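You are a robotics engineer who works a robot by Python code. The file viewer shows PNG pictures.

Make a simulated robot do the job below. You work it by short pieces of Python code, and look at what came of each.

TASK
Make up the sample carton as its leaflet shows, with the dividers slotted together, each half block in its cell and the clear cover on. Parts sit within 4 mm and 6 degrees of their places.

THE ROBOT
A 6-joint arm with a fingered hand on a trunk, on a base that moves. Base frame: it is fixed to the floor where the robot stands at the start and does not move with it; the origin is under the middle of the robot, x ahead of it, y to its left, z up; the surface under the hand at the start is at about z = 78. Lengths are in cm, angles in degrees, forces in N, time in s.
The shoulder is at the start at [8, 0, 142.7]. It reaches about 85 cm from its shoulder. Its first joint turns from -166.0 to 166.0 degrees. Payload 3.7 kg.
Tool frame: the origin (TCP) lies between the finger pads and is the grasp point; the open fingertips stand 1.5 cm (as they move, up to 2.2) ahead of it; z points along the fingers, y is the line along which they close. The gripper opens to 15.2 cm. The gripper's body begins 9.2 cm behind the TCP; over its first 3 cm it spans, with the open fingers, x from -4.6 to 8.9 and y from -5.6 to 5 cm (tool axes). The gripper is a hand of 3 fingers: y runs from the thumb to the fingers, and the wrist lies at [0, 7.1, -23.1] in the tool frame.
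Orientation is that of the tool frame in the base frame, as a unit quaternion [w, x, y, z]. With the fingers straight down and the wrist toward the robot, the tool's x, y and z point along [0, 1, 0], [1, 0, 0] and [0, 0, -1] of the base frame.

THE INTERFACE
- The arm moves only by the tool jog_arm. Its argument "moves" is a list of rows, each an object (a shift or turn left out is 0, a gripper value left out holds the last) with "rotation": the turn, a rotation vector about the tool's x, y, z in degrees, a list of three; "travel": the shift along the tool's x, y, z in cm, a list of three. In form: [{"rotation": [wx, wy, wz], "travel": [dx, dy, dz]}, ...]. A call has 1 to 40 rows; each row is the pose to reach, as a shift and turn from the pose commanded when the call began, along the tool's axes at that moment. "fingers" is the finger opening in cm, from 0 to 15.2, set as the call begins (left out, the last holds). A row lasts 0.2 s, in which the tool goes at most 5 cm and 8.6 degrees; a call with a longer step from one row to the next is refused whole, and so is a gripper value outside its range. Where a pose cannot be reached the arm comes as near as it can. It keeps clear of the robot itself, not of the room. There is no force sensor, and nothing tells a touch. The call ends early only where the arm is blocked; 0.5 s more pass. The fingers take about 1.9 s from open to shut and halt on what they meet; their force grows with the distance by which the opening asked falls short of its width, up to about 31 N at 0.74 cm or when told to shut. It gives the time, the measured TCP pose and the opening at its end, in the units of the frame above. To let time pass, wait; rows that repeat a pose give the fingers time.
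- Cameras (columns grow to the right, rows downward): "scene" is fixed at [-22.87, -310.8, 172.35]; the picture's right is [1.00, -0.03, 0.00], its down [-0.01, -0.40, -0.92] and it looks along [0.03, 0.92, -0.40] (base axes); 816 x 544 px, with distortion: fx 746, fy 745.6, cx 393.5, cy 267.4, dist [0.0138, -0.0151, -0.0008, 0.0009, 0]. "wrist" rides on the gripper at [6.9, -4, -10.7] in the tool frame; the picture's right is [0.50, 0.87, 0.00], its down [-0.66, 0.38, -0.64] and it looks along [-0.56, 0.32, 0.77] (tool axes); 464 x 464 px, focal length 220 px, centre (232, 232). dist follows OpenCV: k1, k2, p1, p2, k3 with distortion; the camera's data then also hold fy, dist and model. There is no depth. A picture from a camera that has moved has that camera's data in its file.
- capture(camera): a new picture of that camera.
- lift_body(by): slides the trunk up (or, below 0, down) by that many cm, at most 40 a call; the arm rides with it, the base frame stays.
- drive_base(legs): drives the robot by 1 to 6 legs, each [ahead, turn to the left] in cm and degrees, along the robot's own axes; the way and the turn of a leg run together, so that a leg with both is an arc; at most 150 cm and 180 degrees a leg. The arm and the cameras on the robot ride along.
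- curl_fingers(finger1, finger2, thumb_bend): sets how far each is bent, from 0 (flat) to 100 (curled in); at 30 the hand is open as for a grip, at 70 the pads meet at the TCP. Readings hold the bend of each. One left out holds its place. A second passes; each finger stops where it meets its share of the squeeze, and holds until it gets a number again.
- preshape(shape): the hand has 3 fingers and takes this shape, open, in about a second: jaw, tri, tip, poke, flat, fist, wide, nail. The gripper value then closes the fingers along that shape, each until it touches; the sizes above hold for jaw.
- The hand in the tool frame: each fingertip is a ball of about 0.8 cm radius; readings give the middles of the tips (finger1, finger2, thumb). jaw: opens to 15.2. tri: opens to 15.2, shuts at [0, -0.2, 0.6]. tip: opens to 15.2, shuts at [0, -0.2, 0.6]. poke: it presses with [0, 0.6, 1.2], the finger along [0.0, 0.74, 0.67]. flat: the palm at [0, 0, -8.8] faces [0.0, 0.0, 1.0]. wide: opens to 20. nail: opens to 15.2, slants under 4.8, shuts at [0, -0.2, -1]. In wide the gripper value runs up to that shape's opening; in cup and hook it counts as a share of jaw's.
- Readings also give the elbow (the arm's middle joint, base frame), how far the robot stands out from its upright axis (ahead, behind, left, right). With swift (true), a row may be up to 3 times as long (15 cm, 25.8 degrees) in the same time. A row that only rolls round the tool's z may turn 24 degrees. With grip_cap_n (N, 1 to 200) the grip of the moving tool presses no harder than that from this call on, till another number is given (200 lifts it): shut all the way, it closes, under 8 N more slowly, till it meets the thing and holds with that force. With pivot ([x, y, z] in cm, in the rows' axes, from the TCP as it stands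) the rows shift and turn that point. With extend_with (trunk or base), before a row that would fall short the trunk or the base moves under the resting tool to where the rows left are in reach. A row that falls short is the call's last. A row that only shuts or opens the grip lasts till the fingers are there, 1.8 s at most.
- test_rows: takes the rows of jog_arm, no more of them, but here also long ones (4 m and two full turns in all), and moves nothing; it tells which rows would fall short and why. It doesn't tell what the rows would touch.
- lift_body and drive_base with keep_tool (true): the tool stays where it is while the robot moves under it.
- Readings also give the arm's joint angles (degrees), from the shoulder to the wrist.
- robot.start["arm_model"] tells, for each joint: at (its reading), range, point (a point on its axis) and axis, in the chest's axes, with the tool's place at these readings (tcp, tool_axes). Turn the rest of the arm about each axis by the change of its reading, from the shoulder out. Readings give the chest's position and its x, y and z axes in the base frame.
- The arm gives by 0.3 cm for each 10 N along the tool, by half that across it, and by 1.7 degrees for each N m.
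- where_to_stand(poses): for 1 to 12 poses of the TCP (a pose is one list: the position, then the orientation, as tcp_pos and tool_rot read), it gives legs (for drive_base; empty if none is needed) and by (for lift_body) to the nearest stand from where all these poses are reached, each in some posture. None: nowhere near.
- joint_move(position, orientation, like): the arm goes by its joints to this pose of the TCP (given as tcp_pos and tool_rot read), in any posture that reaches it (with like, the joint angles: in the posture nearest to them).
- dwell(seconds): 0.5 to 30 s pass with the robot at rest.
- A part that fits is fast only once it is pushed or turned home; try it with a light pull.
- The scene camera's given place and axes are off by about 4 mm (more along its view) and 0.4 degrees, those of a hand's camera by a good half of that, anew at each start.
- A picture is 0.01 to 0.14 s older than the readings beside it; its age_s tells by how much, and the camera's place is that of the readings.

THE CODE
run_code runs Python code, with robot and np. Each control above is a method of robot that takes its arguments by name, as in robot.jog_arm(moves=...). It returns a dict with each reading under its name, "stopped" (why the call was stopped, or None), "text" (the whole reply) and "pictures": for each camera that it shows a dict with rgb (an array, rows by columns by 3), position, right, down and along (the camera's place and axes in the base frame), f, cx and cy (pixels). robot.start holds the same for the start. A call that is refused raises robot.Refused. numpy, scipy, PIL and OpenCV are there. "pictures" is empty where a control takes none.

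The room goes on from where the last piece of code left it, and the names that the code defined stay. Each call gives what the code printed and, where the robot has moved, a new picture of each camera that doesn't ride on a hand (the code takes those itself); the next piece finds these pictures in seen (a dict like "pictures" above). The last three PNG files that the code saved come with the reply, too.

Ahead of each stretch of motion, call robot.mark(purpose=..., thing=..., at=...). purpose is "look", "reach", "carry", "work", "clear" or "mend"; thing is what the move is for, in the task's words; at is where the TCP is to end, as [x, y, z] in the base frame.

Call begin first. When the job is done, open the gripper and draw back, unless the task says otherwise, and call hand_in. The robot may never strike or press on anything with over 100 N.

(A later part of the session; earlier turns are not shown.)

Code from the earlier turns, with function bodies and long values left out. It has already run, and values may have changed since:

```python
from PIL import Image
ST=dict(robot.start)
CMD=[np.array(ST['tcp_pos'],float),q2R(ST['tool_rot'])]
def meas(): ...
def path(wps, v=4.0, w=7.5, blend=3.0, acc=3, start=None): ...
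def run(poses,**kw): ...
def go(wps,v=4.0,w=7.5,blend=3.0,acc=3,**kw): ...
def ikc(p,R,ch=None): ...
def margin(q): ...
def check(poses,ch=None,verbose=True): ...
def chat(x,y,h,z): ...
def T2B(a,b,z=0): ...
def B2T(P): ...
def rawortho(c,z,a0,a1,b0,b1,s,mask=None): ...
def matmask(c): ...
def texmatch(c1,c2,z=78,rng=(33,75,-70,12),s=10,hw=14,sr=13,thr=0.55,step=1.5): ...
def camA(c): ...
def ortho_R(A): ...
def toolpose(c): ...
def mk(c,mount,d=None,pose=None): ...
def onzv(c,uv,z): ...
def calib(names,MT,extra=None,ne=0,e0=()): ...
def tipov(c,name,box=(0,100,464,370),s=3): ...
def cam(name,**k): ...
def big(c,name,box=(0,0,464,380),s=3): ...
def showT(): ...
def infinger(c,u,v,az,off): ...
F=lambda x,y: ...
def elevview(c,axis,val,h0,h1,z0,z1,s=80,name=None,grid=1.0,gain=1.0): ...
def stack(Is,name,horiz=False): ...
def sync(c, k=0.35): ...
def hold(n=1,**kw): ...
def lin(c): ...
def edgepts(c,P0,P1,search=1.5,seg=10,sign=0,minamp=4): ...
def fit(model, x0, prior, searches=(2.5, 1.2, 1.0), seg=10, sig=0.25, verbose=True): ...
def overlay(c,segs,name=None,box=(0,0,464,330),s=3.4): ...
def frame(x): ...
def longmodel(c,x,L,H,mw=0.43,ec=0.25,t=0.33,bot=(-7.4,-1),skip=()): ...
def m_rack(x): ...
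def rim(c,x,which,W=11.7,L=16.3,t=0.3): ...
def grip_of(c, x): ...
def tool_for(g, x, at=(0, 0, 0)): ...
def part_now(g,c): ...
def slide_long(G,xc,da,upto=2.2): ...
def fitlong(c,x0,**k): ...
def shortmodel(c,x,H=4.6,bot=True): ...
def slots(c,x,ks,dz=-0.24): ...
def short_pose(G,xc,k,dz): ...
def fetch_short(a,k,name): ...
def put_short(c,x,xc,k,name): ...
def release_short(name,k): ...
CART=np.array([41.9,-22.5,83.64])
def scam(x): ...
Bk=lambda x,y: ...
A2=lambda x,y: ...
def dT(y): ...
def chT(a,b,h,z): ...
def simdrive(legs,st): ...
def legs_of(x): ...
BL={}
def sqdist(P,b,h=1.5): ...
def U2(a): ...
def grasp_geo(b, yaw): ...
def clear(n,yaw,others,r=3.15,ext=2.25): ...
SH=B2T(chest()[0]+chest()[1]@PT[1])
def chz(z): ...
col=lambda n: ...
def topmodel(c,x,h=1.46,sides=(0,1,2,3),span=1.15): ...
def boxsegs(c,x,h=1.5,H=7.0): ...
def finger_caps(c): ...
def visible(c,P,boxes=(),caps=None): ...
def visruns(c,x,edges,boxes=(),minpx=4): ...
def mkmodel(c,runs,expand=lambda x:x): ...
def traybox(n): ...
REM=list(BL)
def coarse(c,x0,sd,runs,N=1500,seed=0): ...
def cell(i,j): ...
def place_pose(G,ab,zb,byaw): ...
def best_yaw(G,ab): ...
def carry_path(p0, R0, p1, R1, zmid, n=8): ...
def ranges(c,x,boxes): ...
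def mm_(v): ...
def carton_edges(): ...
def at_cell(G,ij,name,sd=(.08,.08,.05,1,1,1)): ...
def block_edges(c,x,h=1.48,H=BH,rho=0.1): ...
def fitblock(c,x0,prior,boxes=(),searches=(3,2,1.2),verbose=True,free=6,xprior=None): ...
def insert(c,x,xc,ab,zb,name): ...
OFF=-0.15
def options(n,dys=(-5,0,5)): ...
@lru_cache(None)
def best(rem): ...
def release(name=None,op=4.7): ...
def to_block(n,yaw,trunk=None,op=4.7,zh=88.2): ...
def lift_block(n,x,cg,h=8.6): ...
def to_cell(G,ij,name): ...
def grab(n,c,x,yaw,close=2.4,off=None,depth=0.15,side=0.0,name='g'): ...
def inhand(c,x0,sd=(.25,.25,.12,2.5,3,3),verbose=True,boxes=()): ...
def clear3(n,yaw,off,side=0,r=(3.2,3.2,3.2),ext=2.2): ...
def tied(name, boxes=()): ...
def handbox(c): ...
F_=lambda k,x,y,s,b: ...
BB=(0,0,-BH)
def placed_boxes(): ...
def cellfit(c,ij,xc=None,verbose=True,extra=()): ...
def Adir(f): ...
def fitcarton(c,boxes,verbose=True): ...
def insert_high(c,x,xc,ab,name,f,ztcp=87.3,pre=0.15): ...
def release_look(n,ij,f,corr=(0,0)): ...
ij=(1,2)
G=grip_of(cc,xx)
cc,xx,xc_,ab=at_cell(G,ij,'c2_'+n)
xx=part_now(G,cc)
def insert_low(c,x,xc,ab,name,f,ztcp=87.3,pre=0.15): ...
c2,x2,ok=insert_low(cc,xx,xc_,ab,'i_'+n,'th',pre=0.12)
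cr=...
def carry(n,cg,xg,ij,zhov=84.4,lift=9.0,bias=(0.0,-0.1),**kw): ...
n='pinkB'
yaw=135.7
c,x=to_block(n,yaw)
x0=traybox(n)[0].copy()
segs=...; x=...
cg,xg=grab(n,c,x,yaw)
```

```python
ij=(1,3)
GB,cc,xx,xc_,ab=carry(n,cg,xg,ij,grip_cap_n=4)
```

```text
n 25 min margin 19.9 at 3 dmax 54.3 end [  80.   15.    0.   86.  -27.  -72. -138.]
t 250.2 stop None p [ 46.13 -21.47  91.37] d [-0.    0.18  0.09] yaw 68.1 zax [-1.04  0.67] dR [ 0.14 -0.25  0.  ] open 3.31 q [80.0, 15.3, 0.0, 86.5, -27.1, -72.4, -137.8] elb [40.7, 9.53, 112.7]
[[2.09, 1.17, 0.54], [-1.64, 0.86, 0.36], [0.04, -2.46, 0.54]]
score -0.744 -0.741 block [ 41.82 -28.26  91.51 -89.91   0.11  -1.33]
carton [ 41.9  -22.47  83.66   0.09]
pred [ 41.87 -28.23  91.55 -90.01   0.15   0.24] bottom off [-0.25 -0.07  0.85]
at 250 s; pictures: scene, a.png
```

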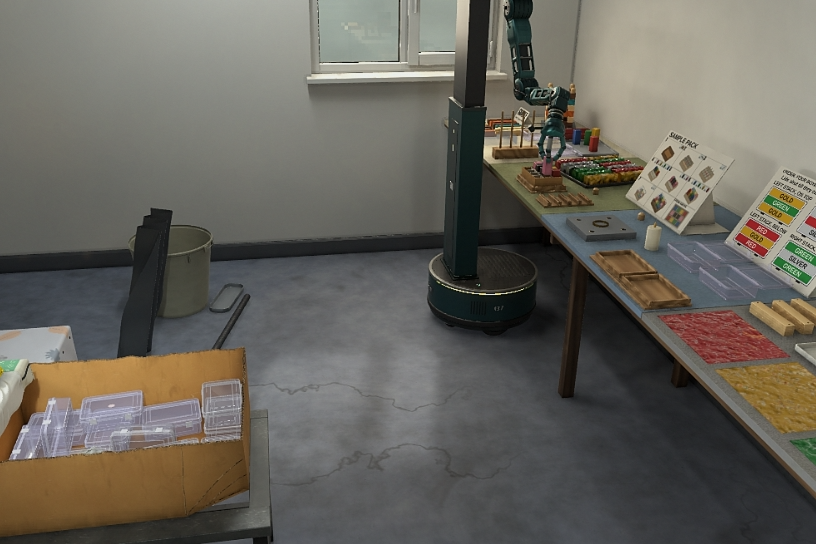

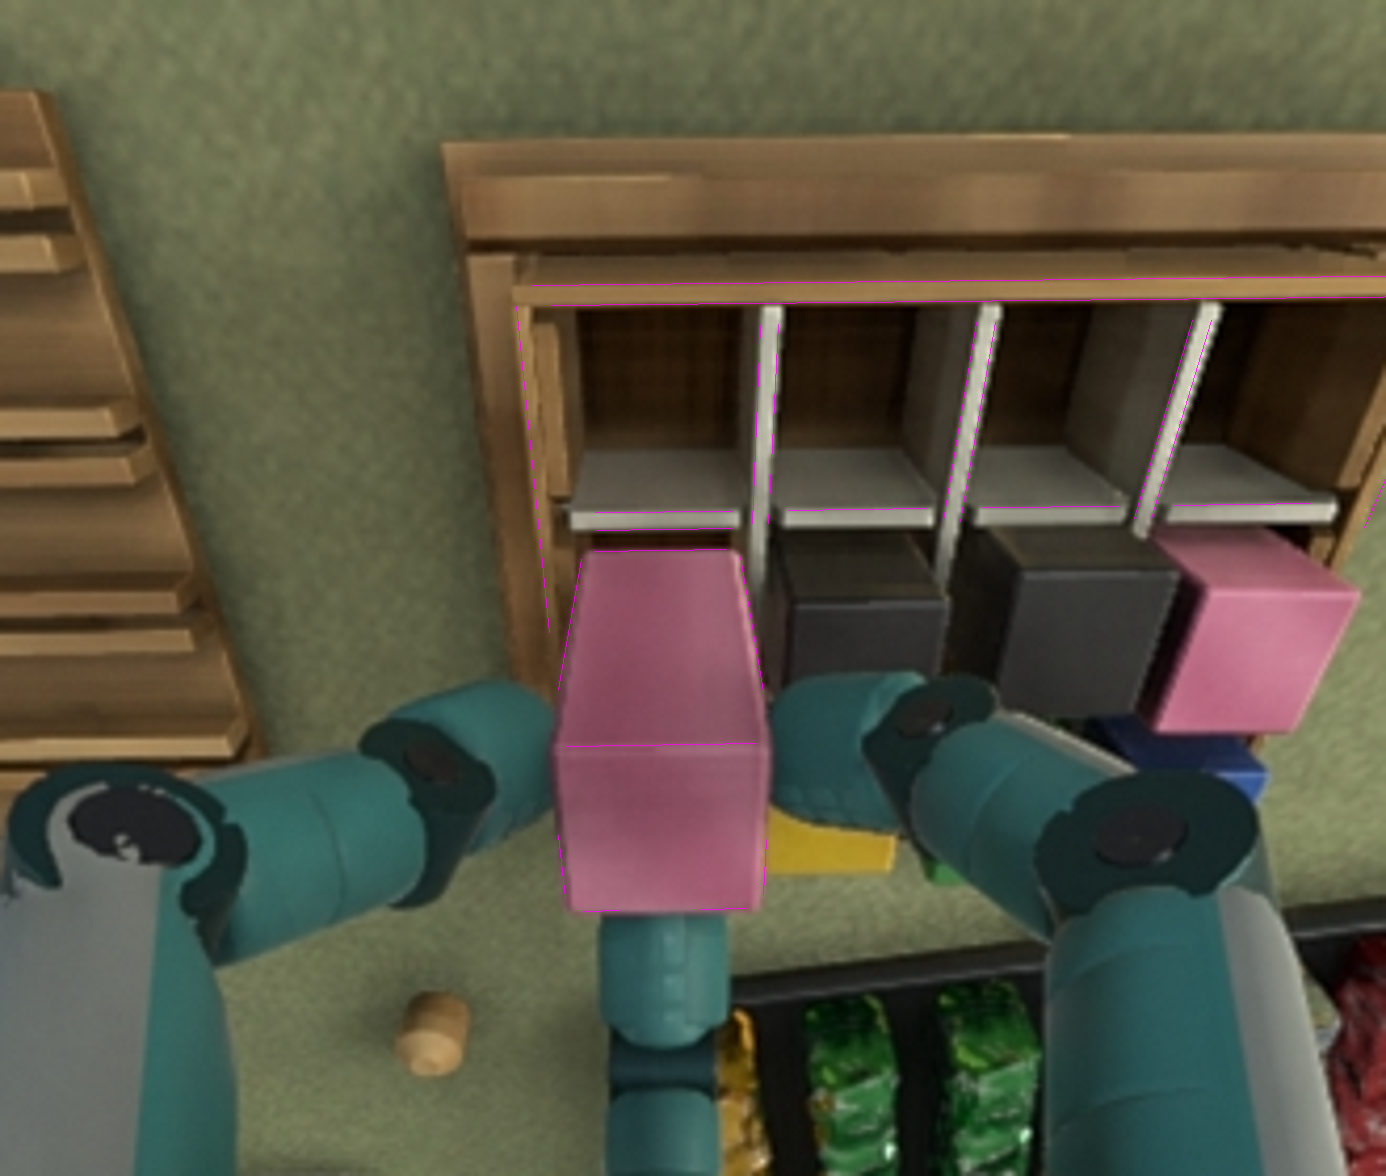

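```python
c2,x2,ok=insert_high(cc,xx,xc_,ab,'i_'+n,'f2',pre=0.08)
print(ok)
if ok: cr,xr_=release_look(n,ij,'f2')
```

```text
t 252.1 stop None p [ 46.28 -21.42  87.47] d [0.03 0.06 0.15] yaw 68.2 zax [-0.03  0.47] dR [-0.33  0.28  0.12] open 3.31 q [80.4, 15.2, 0.0, 78.4, -27.5, -64.4, -133.9] elb [40.44, 9.88, 112.64]
pred [ 41.97 -28.25  87.55 -89.87  -0.24  -0.3 ] now [ 41.98 -28.26  87.55 -90.63  -0.04  -0.09] dz 0.15 found 1.0 off [ 0.07 -0.09]
True
t 253.7 stop None p [ 46.47 -21.35  88.83] d [0.   0.1  0.01] yaw 68.1 zax [0.11 0.56] dR [-0.24  0.15  0.01] open 4.82 q [80.1, 14.9, 0.0, 81.5, -27.0, -67.1, -134.9] elb [40.88, 9.99, 112.56]
carton [ 41.91 -22.46  83.66   0.06]
(1, 3) off [-0.24 -0.16  0.16] yaw -0.7 score -0.775 nseg 6
at 254 s; pictures: scene, b.png, a.png
```

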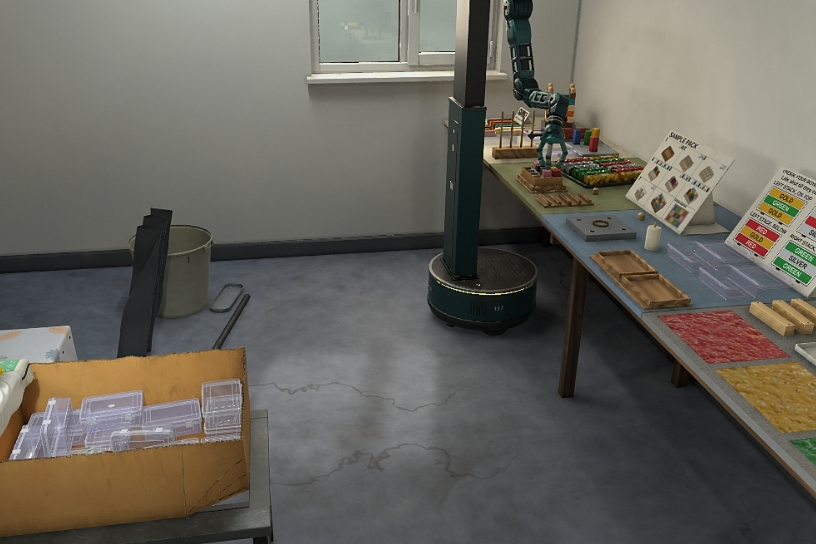

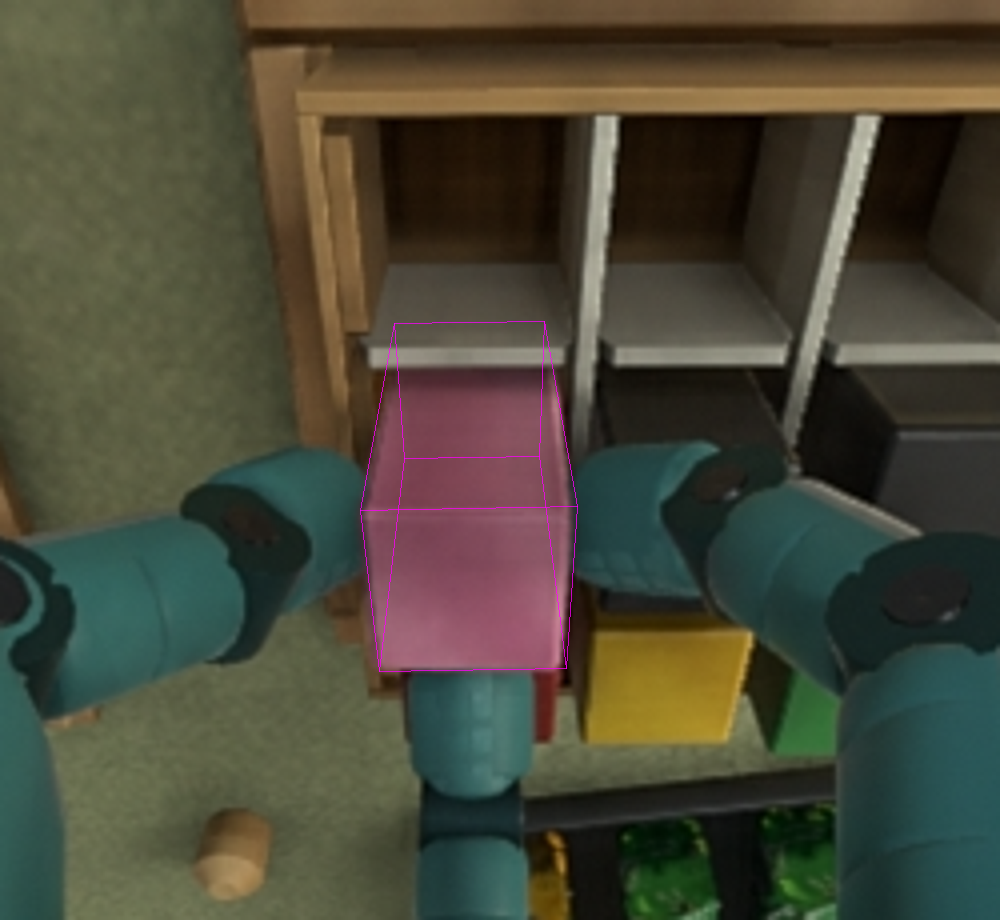

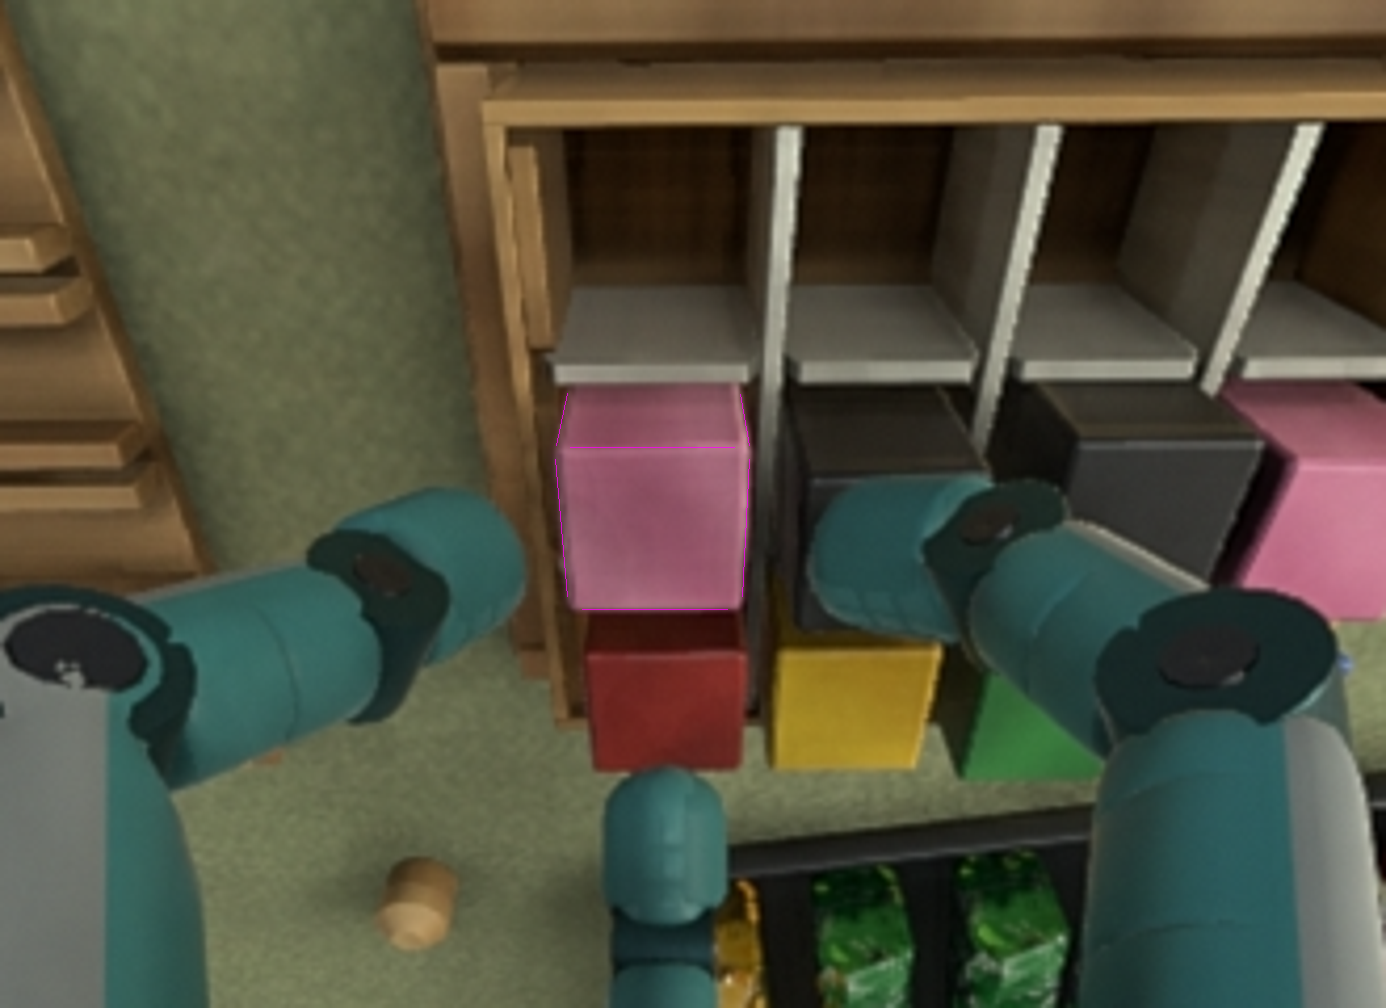

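```python
n='redA'; yaw=156.6
print(clear3(n,yaw,OFF))
sync(cr,0.5)
c,x=to_block(n,yaw)
```

```text
{'f1': ('greenB', 11.65, 'own', 0.42), 'f2': ('greenB', 5.15, 'own', 1.0), 'th': ('greenB', 9.87, 'own', 0.42)}
n 19 min margin 32.5 at 10 dmax 52.4 end [ -15.   19.    0.   75.  -27.  -63. -135.]
t 258.0 stop None p [80.28 36.39 87.95] d [ 0.02  0.12 -0.25] yaw 165.2 zax [-0.02 -0.16] dR [-0.16  0.02  0.01] open 4.79 q [-15.5, 19.0, 0.0, 73.5, -27.7, -62.7, -134.3] elb [49.61, 27.56, 113.52]
block [84.79 23.76 85.21  8.04] was [84.8  23.71  6.59] tcp [84.79 23.94 87.98]
at 258 s; pictures: scene, b.png
```

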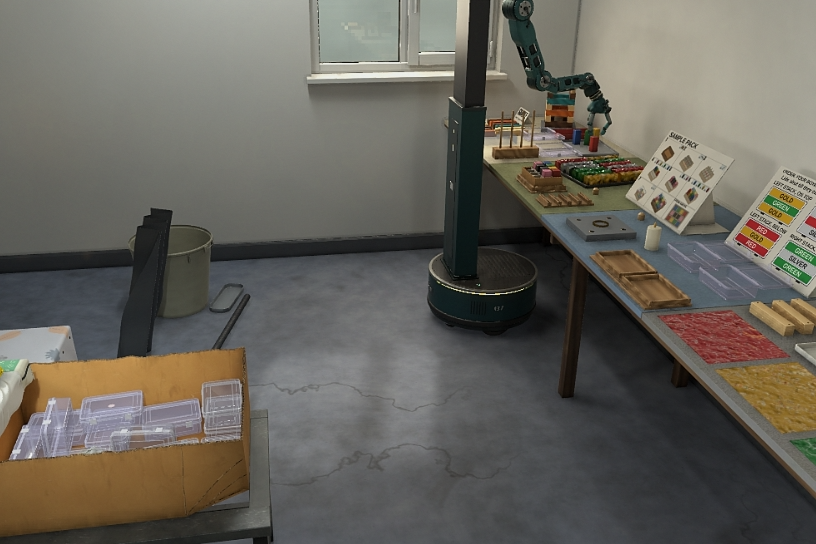

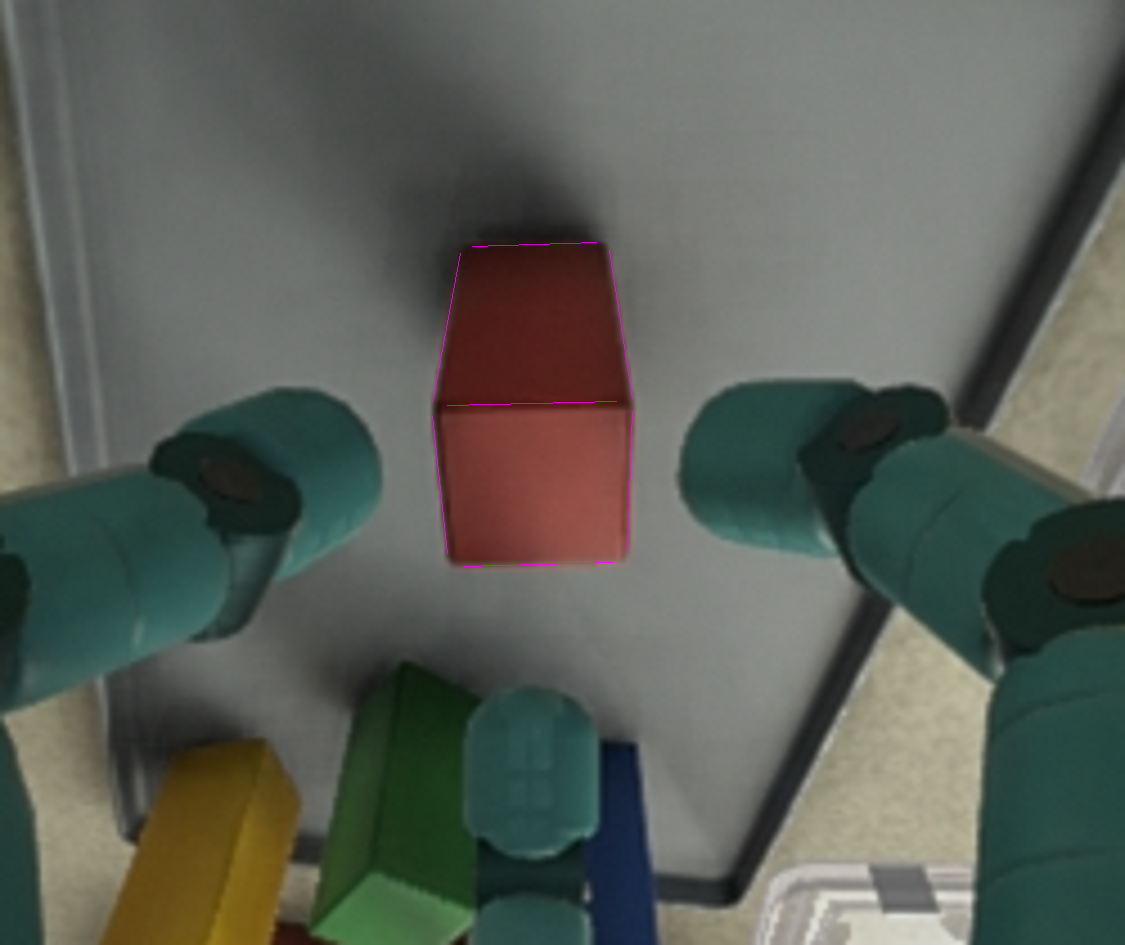

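```python
cg,xg=grab(n,c,x,yaw)
Image.open('a.png').save('b.png')
ij=(2,0)
op=ST['opening'] if 'opening' in ST else None
print(op, [k for k in ST.keys()])
assert np.abs(xg[4:]).max()<4 and abs(xg[2]-85.25)<0.25
GB,cc,xx,xc_,ab=carry(n,cg,xg,ij)
```

```text
n 5 min margin 37.3 at 0 dmax 54.4 end [ -15.   19.    0.   67.  -28.  -56. -132.]
t 259.2 stop None p [80.23 36.24 85.4 ] d [-0.01 -0.08  0.31] yaw 165.9 zax [-0.11 -0.23] dR [-0.23  0.11 -0.35] open 4.79 q [-15.2, 19.5, 0.0, 66.6, -28.9, -56.5, -131.9] elb [50.01, 27.18, 113.38]
t 260.4 stop None p [80.23 36.24 85.35] d [-0.01 -0.08  0.26] yaw 166.5 zax [-0.04 -0.32] dR [-0.32  0.04  0.3 ] open 3.4 q [-15.2, 19.5, 0.0, 66.6, -28.7, -56.2, -132.4] elb [50.04, 27.34, 113.37]
T meas [84.75 23.84 85.35] cmd [84.77 23.91 85.09] tips [[82.82, 22.23, 84.84], [84.52, 25.77, 84.94], [86.96, 22.94, 84.71]] bend [62.0, 64.0, 61.0]
[[2.21, 1.18, 0.52], [-1.71, 0.94, 0.4], [-0.01, -2.39, 0.64]]
score -0.738 -0.738 block [84.82 23.88 85.3   7.99  1.57 -0.85]
3.4 ['stopped', 'text', 't', 'tcp_pos', 'tool_rot', 'opening', 'shape', 'bend', 'fingertips', 'joint angles', 'elbow', 'trunk travel left (down, up)', 'robot x, y, heading', 'stands out', 'chest position', 'chest axes', 'pictures', 'arm_model', "joints allow a turn about the tool's z of"]
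n 22 min margin 25.2 at 19 dmax 53.6 end [  86.   -6.    0.  112.  -22.  -72. -144.]
t 265.3 stop None p [ 39.99 -10.86  91.1 ] d [-0.08  0.09 -0.22] yaw 68.4 zax [ 1.05 -1.25] dR [ 0.15 -0.32  0.04] open 3.29 q [86.2, -6.5, 0.0, 112.5, -21.9, -71.3, -144.5] elb [36.49, 21.42, 110.3]
[[2.1, 1.25, 0.56], [-1.71, 0.94, 0.4], [-0.01, -2.27, 0.5]]
score -0.696 -0.672 block [ 37.81 -16.83  91.21 -90.38  -1.4    0.87]
carton [ 41.86 -22.52  83.66   0.02]
pred [ 37.99 -16.85  91.15 -89.91   0.06   0.31] bottom off [-0.14 -0.17  0.55]
at 265 s; pictures: scene, b.png, a.png
```

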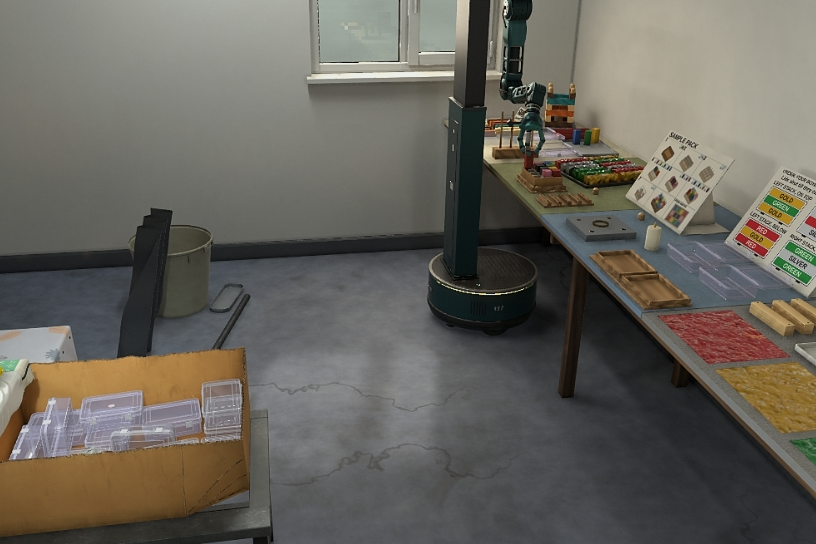

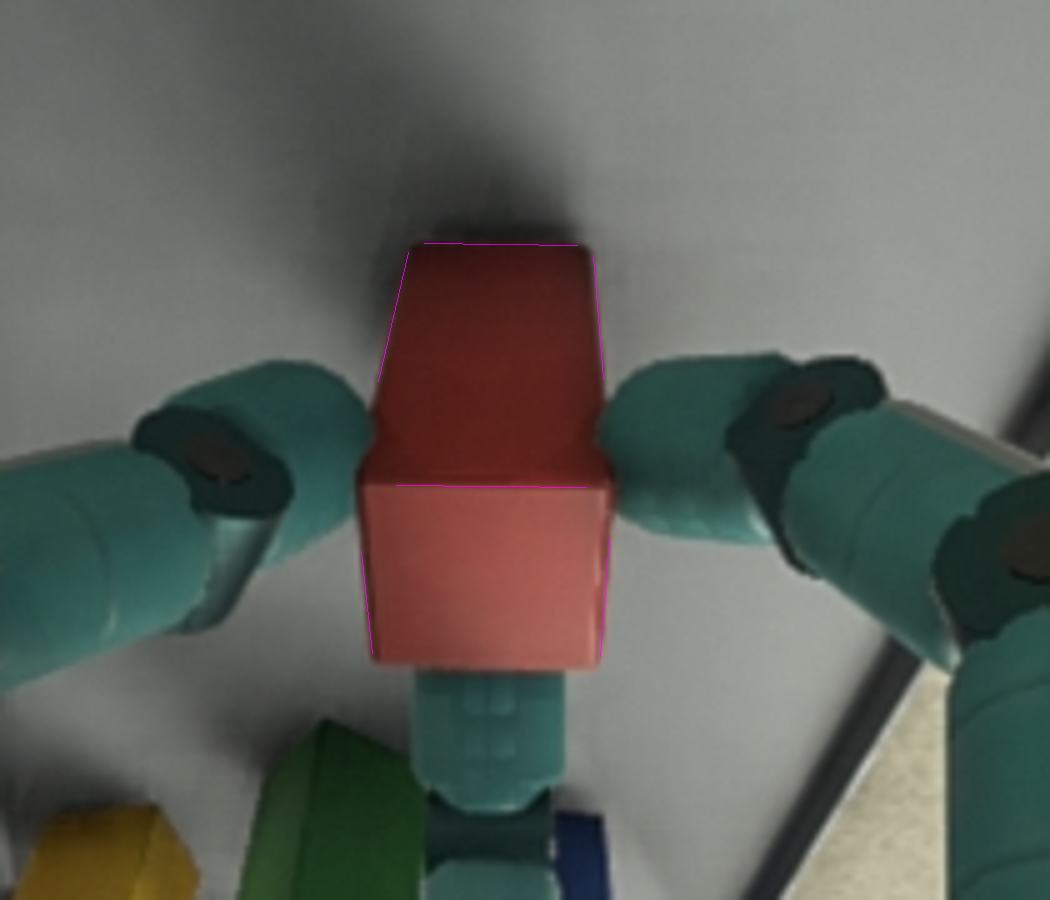

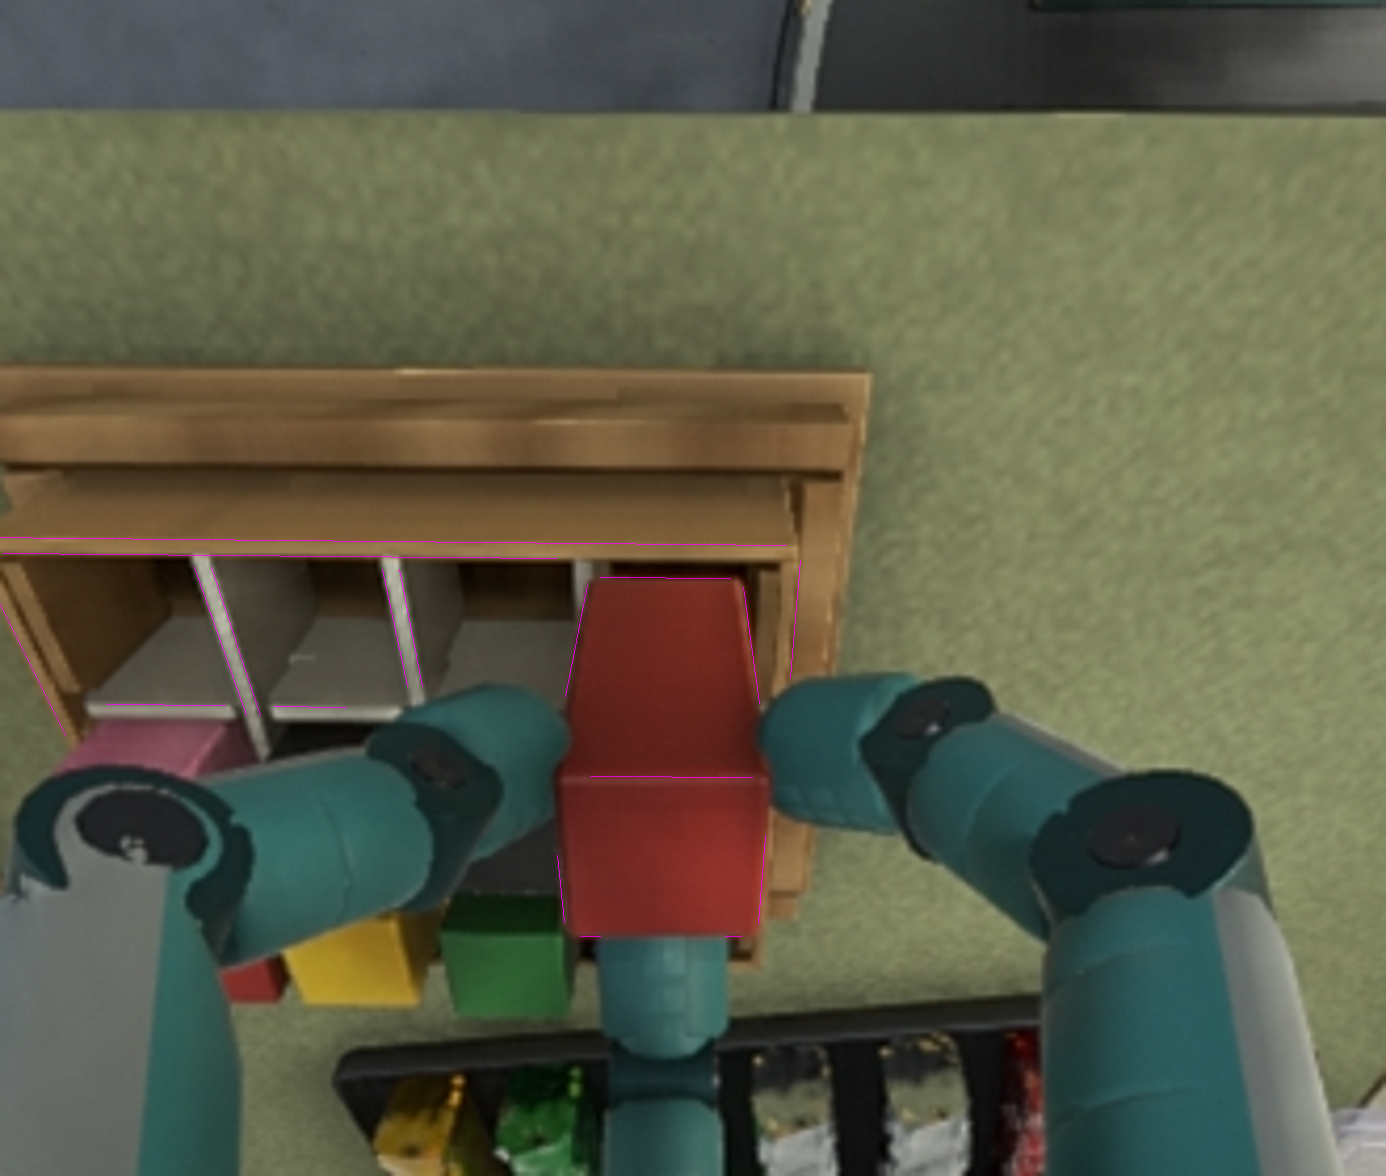

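```python
c2,x2,ok=insert_high(cc,xx,xc_,ab+[0.03,0.06],'i_'+n,'f2',pre=0.1)
print(ok)
if ok: cr,xr_=release_look(n,ij,'f2')
```

```text
t 267.0 stop None p [ 40.55 -10.65  87.4 ] d [0.23 0.15 0.08] yaw 68.4 zax [-0.36 -0.05] dR [-0.01  0.33 -0.44] open 3.29 q [84.2, -6.1, 0.0, 104.1, -25.1, -66.1, -140.0] elb [36.58, 21.68, 109.99]
pred [ 38.42 -16.69  87.51 -90.4   -0.02  -0.34] now [ 38.39 -16.68  87.51 -89.08  -0.15  -0.39] dz 0.08 found 0.9 off [0.31 0.08]
True
t 268.4 stop None p [ 40.57 -10.57  88.83] d [0.04 0.19 0.01] yaw 68.4 zax [-0.36 -0.05] dR [-0.01  0.33 -0.44] open 4.72 q [84.0, -6.0, 0.0, 107.1, -24.6, -69.0, -141.2] elb [36.25, 21.25, 110.07]
carton [ 41.89 -22.51  83.6   -0.35]
(2, 0) off [-0.25  0.07  0.12] yaw 0.5 score -0.65 nseg 6
at 268 s; pictures: scene, b.png, a.png
```

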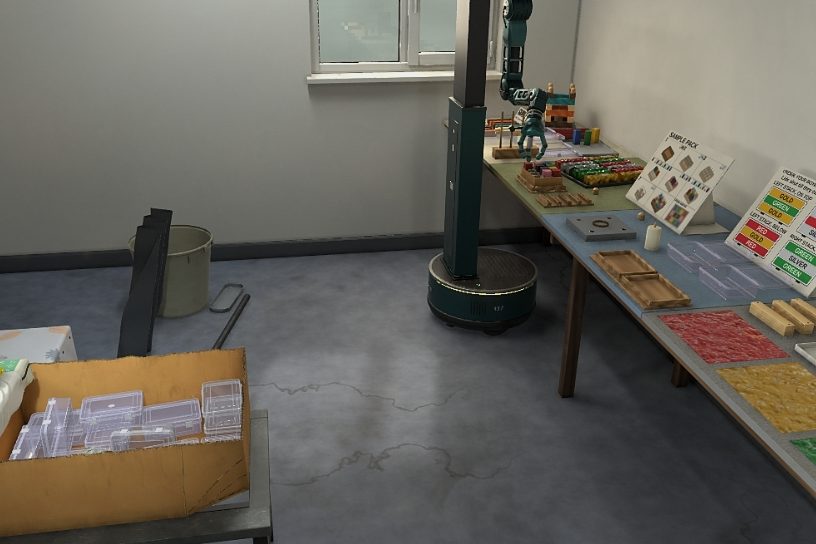

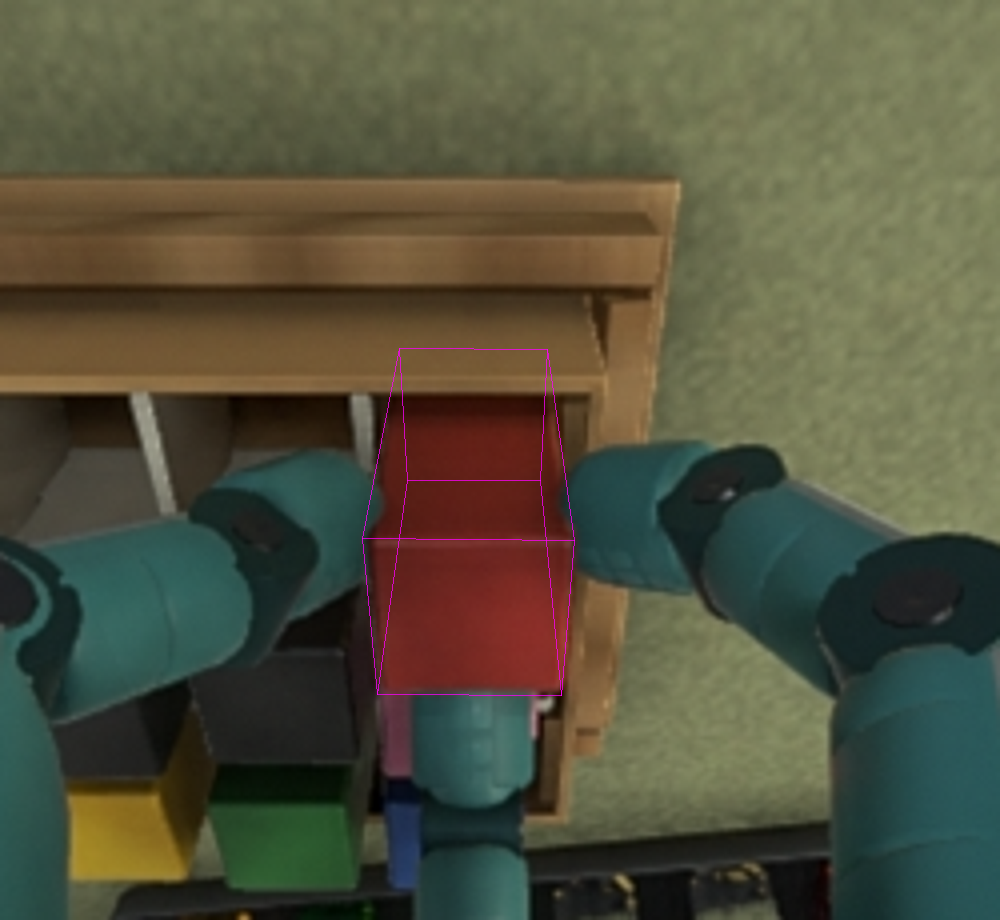

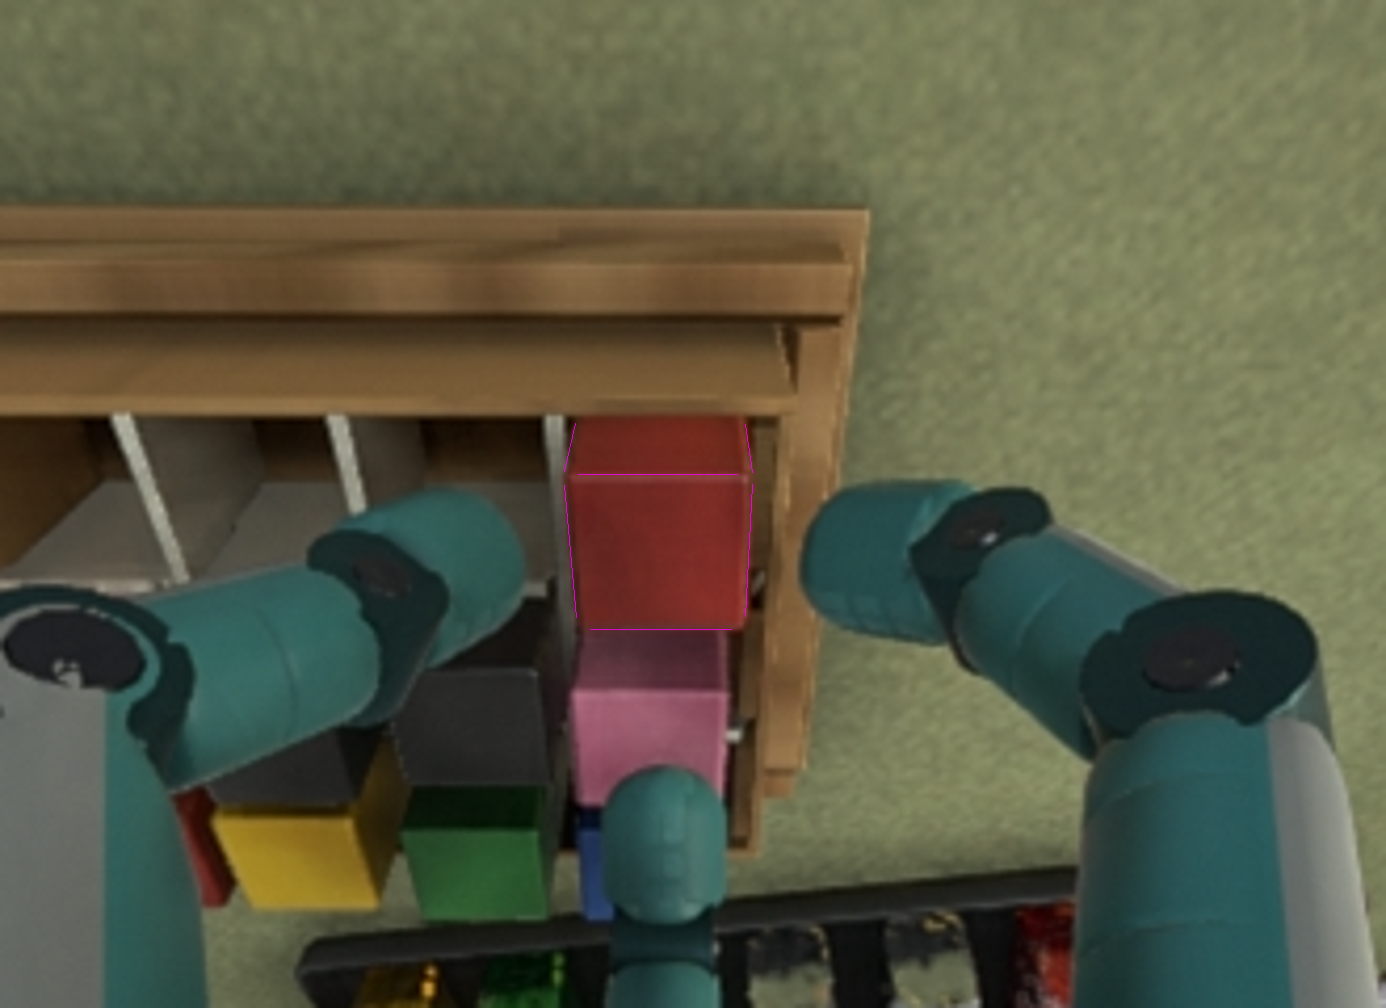

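```python
for n_ in REM:
    b=BL[n_]; az=np.degrees(np.arctan2(b[1]-SH[1],b[0]-SH[0]))
    for k in range(12):
        y=(b[2]+30*k)%360
        if not 80<y-az<180: continue
        f,t=grasp_geo(b,y)
        res=[]
        for zt in (144.5,141,137):
            q,d=ikc(T2B(*t,85.1),dT(y),chz(zt)); res.append((round(float(margin(q))),round(float(d),1)))
        cl=clear3(n_,y,OFF)
        print(n_,round(y,1),f,res,{k:v[:2] for k,v in cl.items()})
```

```text
blueB 122.1 f1 [(30, 60.0), (28, 57.9), (20, 55.7)] {'f1': ('greenB', 5.7), 'f2': ('greenB', 3.03), 'th': ('greenB', 0.13)}
blueB 152.1 f2 [(50, 57.3), (43, 55.2), (35, 52.9)] {'f1': ('greenB', 4.68), 'f2': ('greenB', 4.49), 'th': ('greenB', -1.52)}
blueB 182.1 th [(31, 55.3), (27, 53.1), (23, 50.7)] {'f1': ('greenB', 3.21), 'f2': ('greenB', 5.39), 'th': ('greenB', -0.87)}
greenB 122.3 f2 [(-99, 62.6), (18, 60.6), (29, 58.5)] {'f1': ('blueB', -0.46), 'f2': ('yellowB', 0.19), 'th': ('yellowB', 3.67)}
greenB 152.3 th [(32, 59.7), (48, 57.7), (43, 55.5)] {'f1': ('blueB', 1.45), 'f2': ('yellowB', 2.29), 'th': ('yellowB', 2.21)}
greenB 182.3 f1 [(26, 57.7), (22, 55.6), (18, 53.3)] {'f1': ('blueB', 2.94), 'f2': ('blueB', 0.04), 'th': ('yellowB', 0.33)}
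yellowB 109.5 th [(-99, 68.9), (-99, 67.1), (-99, 65.3)] {'f1': ('greenB', 1.44), 'f2': ('greenB', 6.25), 'th': ('greenB', 3.28)}
yellowB 139.5 f1 [(-99, 65.7), (-99, 63.9), (-99, 61.9)] {'f1': ('greenB', -0.47), 'f2': ('greenB', 5.79), 'th': ('greenB', 4.46)}
yellowB 169.5 f2 [(-99, 63.4), (-99, 61.5), (35, 59.4)] {'f1': ('greenB', -0.56), 'f2': ('greenB', 5.11), 'th': ('greenB', 5.63)}
yellowB 199.5 th [(-99, 62.4), (1, 60.4), (-1, 58.4)] {'f1': ('greenB', 1.72), 'f2': ('greenB', 3.65), 'th': ('greenB', 6.36)}
at 268 s; pictures: none, as the robot has not moved
```

```python
n='greenB'; yaw=152.3
sync(cr,0.5)
c,x=to_block(n,yaw)
```

```text
n 21 min margin 29.3 at 0 dmax 57.9 end [ -28.   34.    0.   49.  -37.  -63. -112.]
t 273.0 stop None p [80.74 48.01 88.3 ] d [ 0.05 -0.06  0.1 ] yaw 160.6 zax [-0.48  0.08] dR [ 0.08  0.48 -0.28] open 4.72 q [-28.5, 34.3, 0.0, 48.0, -36.8, -63.3, -111.8] elb [54.0, 34.79, 118.57]
block [ 86.76  35.43  85.29 -28.38] was [ 86.84  35.53 -27.67] tcp [86.95 35.33 88.19]
at 273 s; pictures: scene, b.png
```

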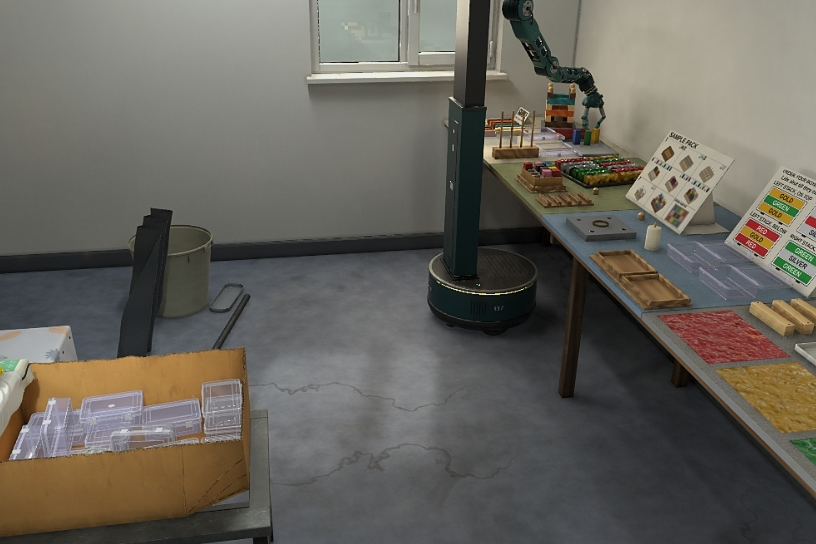

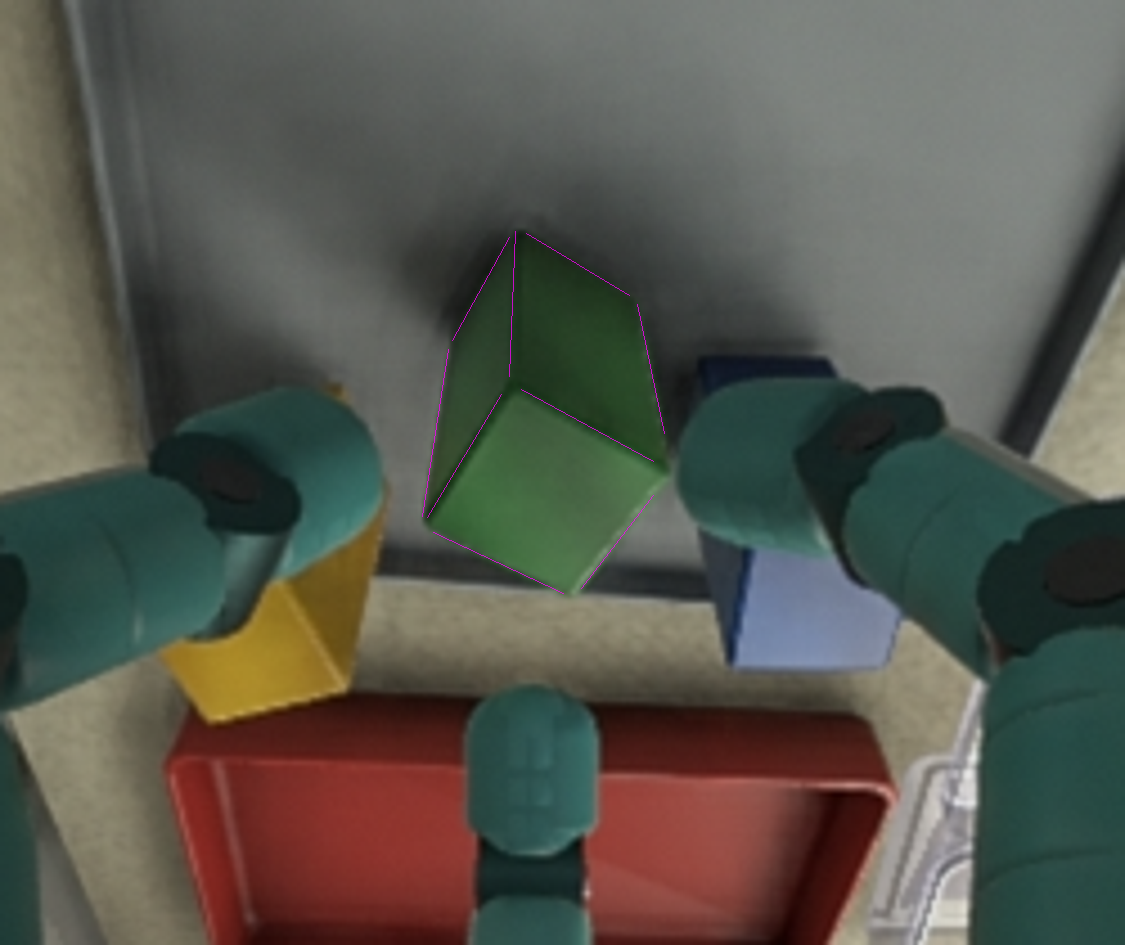

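```python
cg,xg=grab(n,c,x,yaw)
Image.open('a.png').save('b.png')
ij=(2,2)
assert np.abs(xg[4:]).max()<4 and abs(xg[2]-85.25)<0.25 and 3.1<ST['opening']<3.6
GB,cc,xx,xc_,ab=carry(n,cg,xg,ij,zhov=84.7,bias=(0,0))
```

```text
n 5 min margin 32.7 at 4 dmax 59.7 end [ -28.   37.    0.   35.  -41.  -55. -104.]
t 274.3 stop None p [80.63 48.05 85.08] d [-0.    0.09 -0.05] yaw 160.8 zax [ 0.16 -0.03] dR [-0.03 -0.16  0.38] open 4.72 q [-28.7, 37.6, 0.0, 34.4, -41.2, -55.2, -103.7] elb [55.22, 35.98, 119.4]
t 276.6 stop None p [80.64 48.07 85.07] d [ 0.01  0.11 -0.06] yaw 160.6 zax [ 0.16 -0.03] dR [-0.03 -0.16  0.22] open 3.17 q [-28.7, 37.6, 0.0, 34.3, -41.2, -55.1, -103.7] elb [55.17, 36.08, 119.79]
T meas [86.92 35.47 85.07] cmd [86.9  35.36 85.13] tips [[84.9, 34.24, 84.57], [86.88, 37.9, 84.55], [88.33, 34.67, 84.73]] bend [62.0, 62.0, 63.0]
[[2.04, 1.21, 0.5], [-2.12, 1.18, 0.52], [0.05, -1.62, 0.34]]
score -0.483 -0.479 block [ 86.59  35.75  85.22 -28.74  -2.76  -0.61]
n 27 min margin 8.9 at 24 dmax 59.1 end [  84.   18.    0.   84.  -38. -102.  -92.]
t 282.5 stop None p [ 40.9  -18.15  91.51] d [ 0.04  0.22 -0.02] yaw 9.6 zax [2.76 0.07] dR [ 0.28 -0.05  0.12] open 3.06 q [84.1, 17.1, 0.0, 84.7, -38.1, -102.3, -92.7] elb [39.9, 8.4, 113.02]
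[[2.04, 1.21, 0.5], [-2.1, 1.2, 0.54], [0.02, -1.83, 0.53]]
score -0.558 -0.508 block [  38.07  -24.16   91.73 -180.15    1.87   -0.05]
carton [ 41.86 -22.49  83.66  -0.07]
pred [  38.15  -24.26   91.66 -179.92    0.07   -0.27] bottom off [0.23 0.23 1.07]
at 282 s; pictures: scene, b.png, a.png
```

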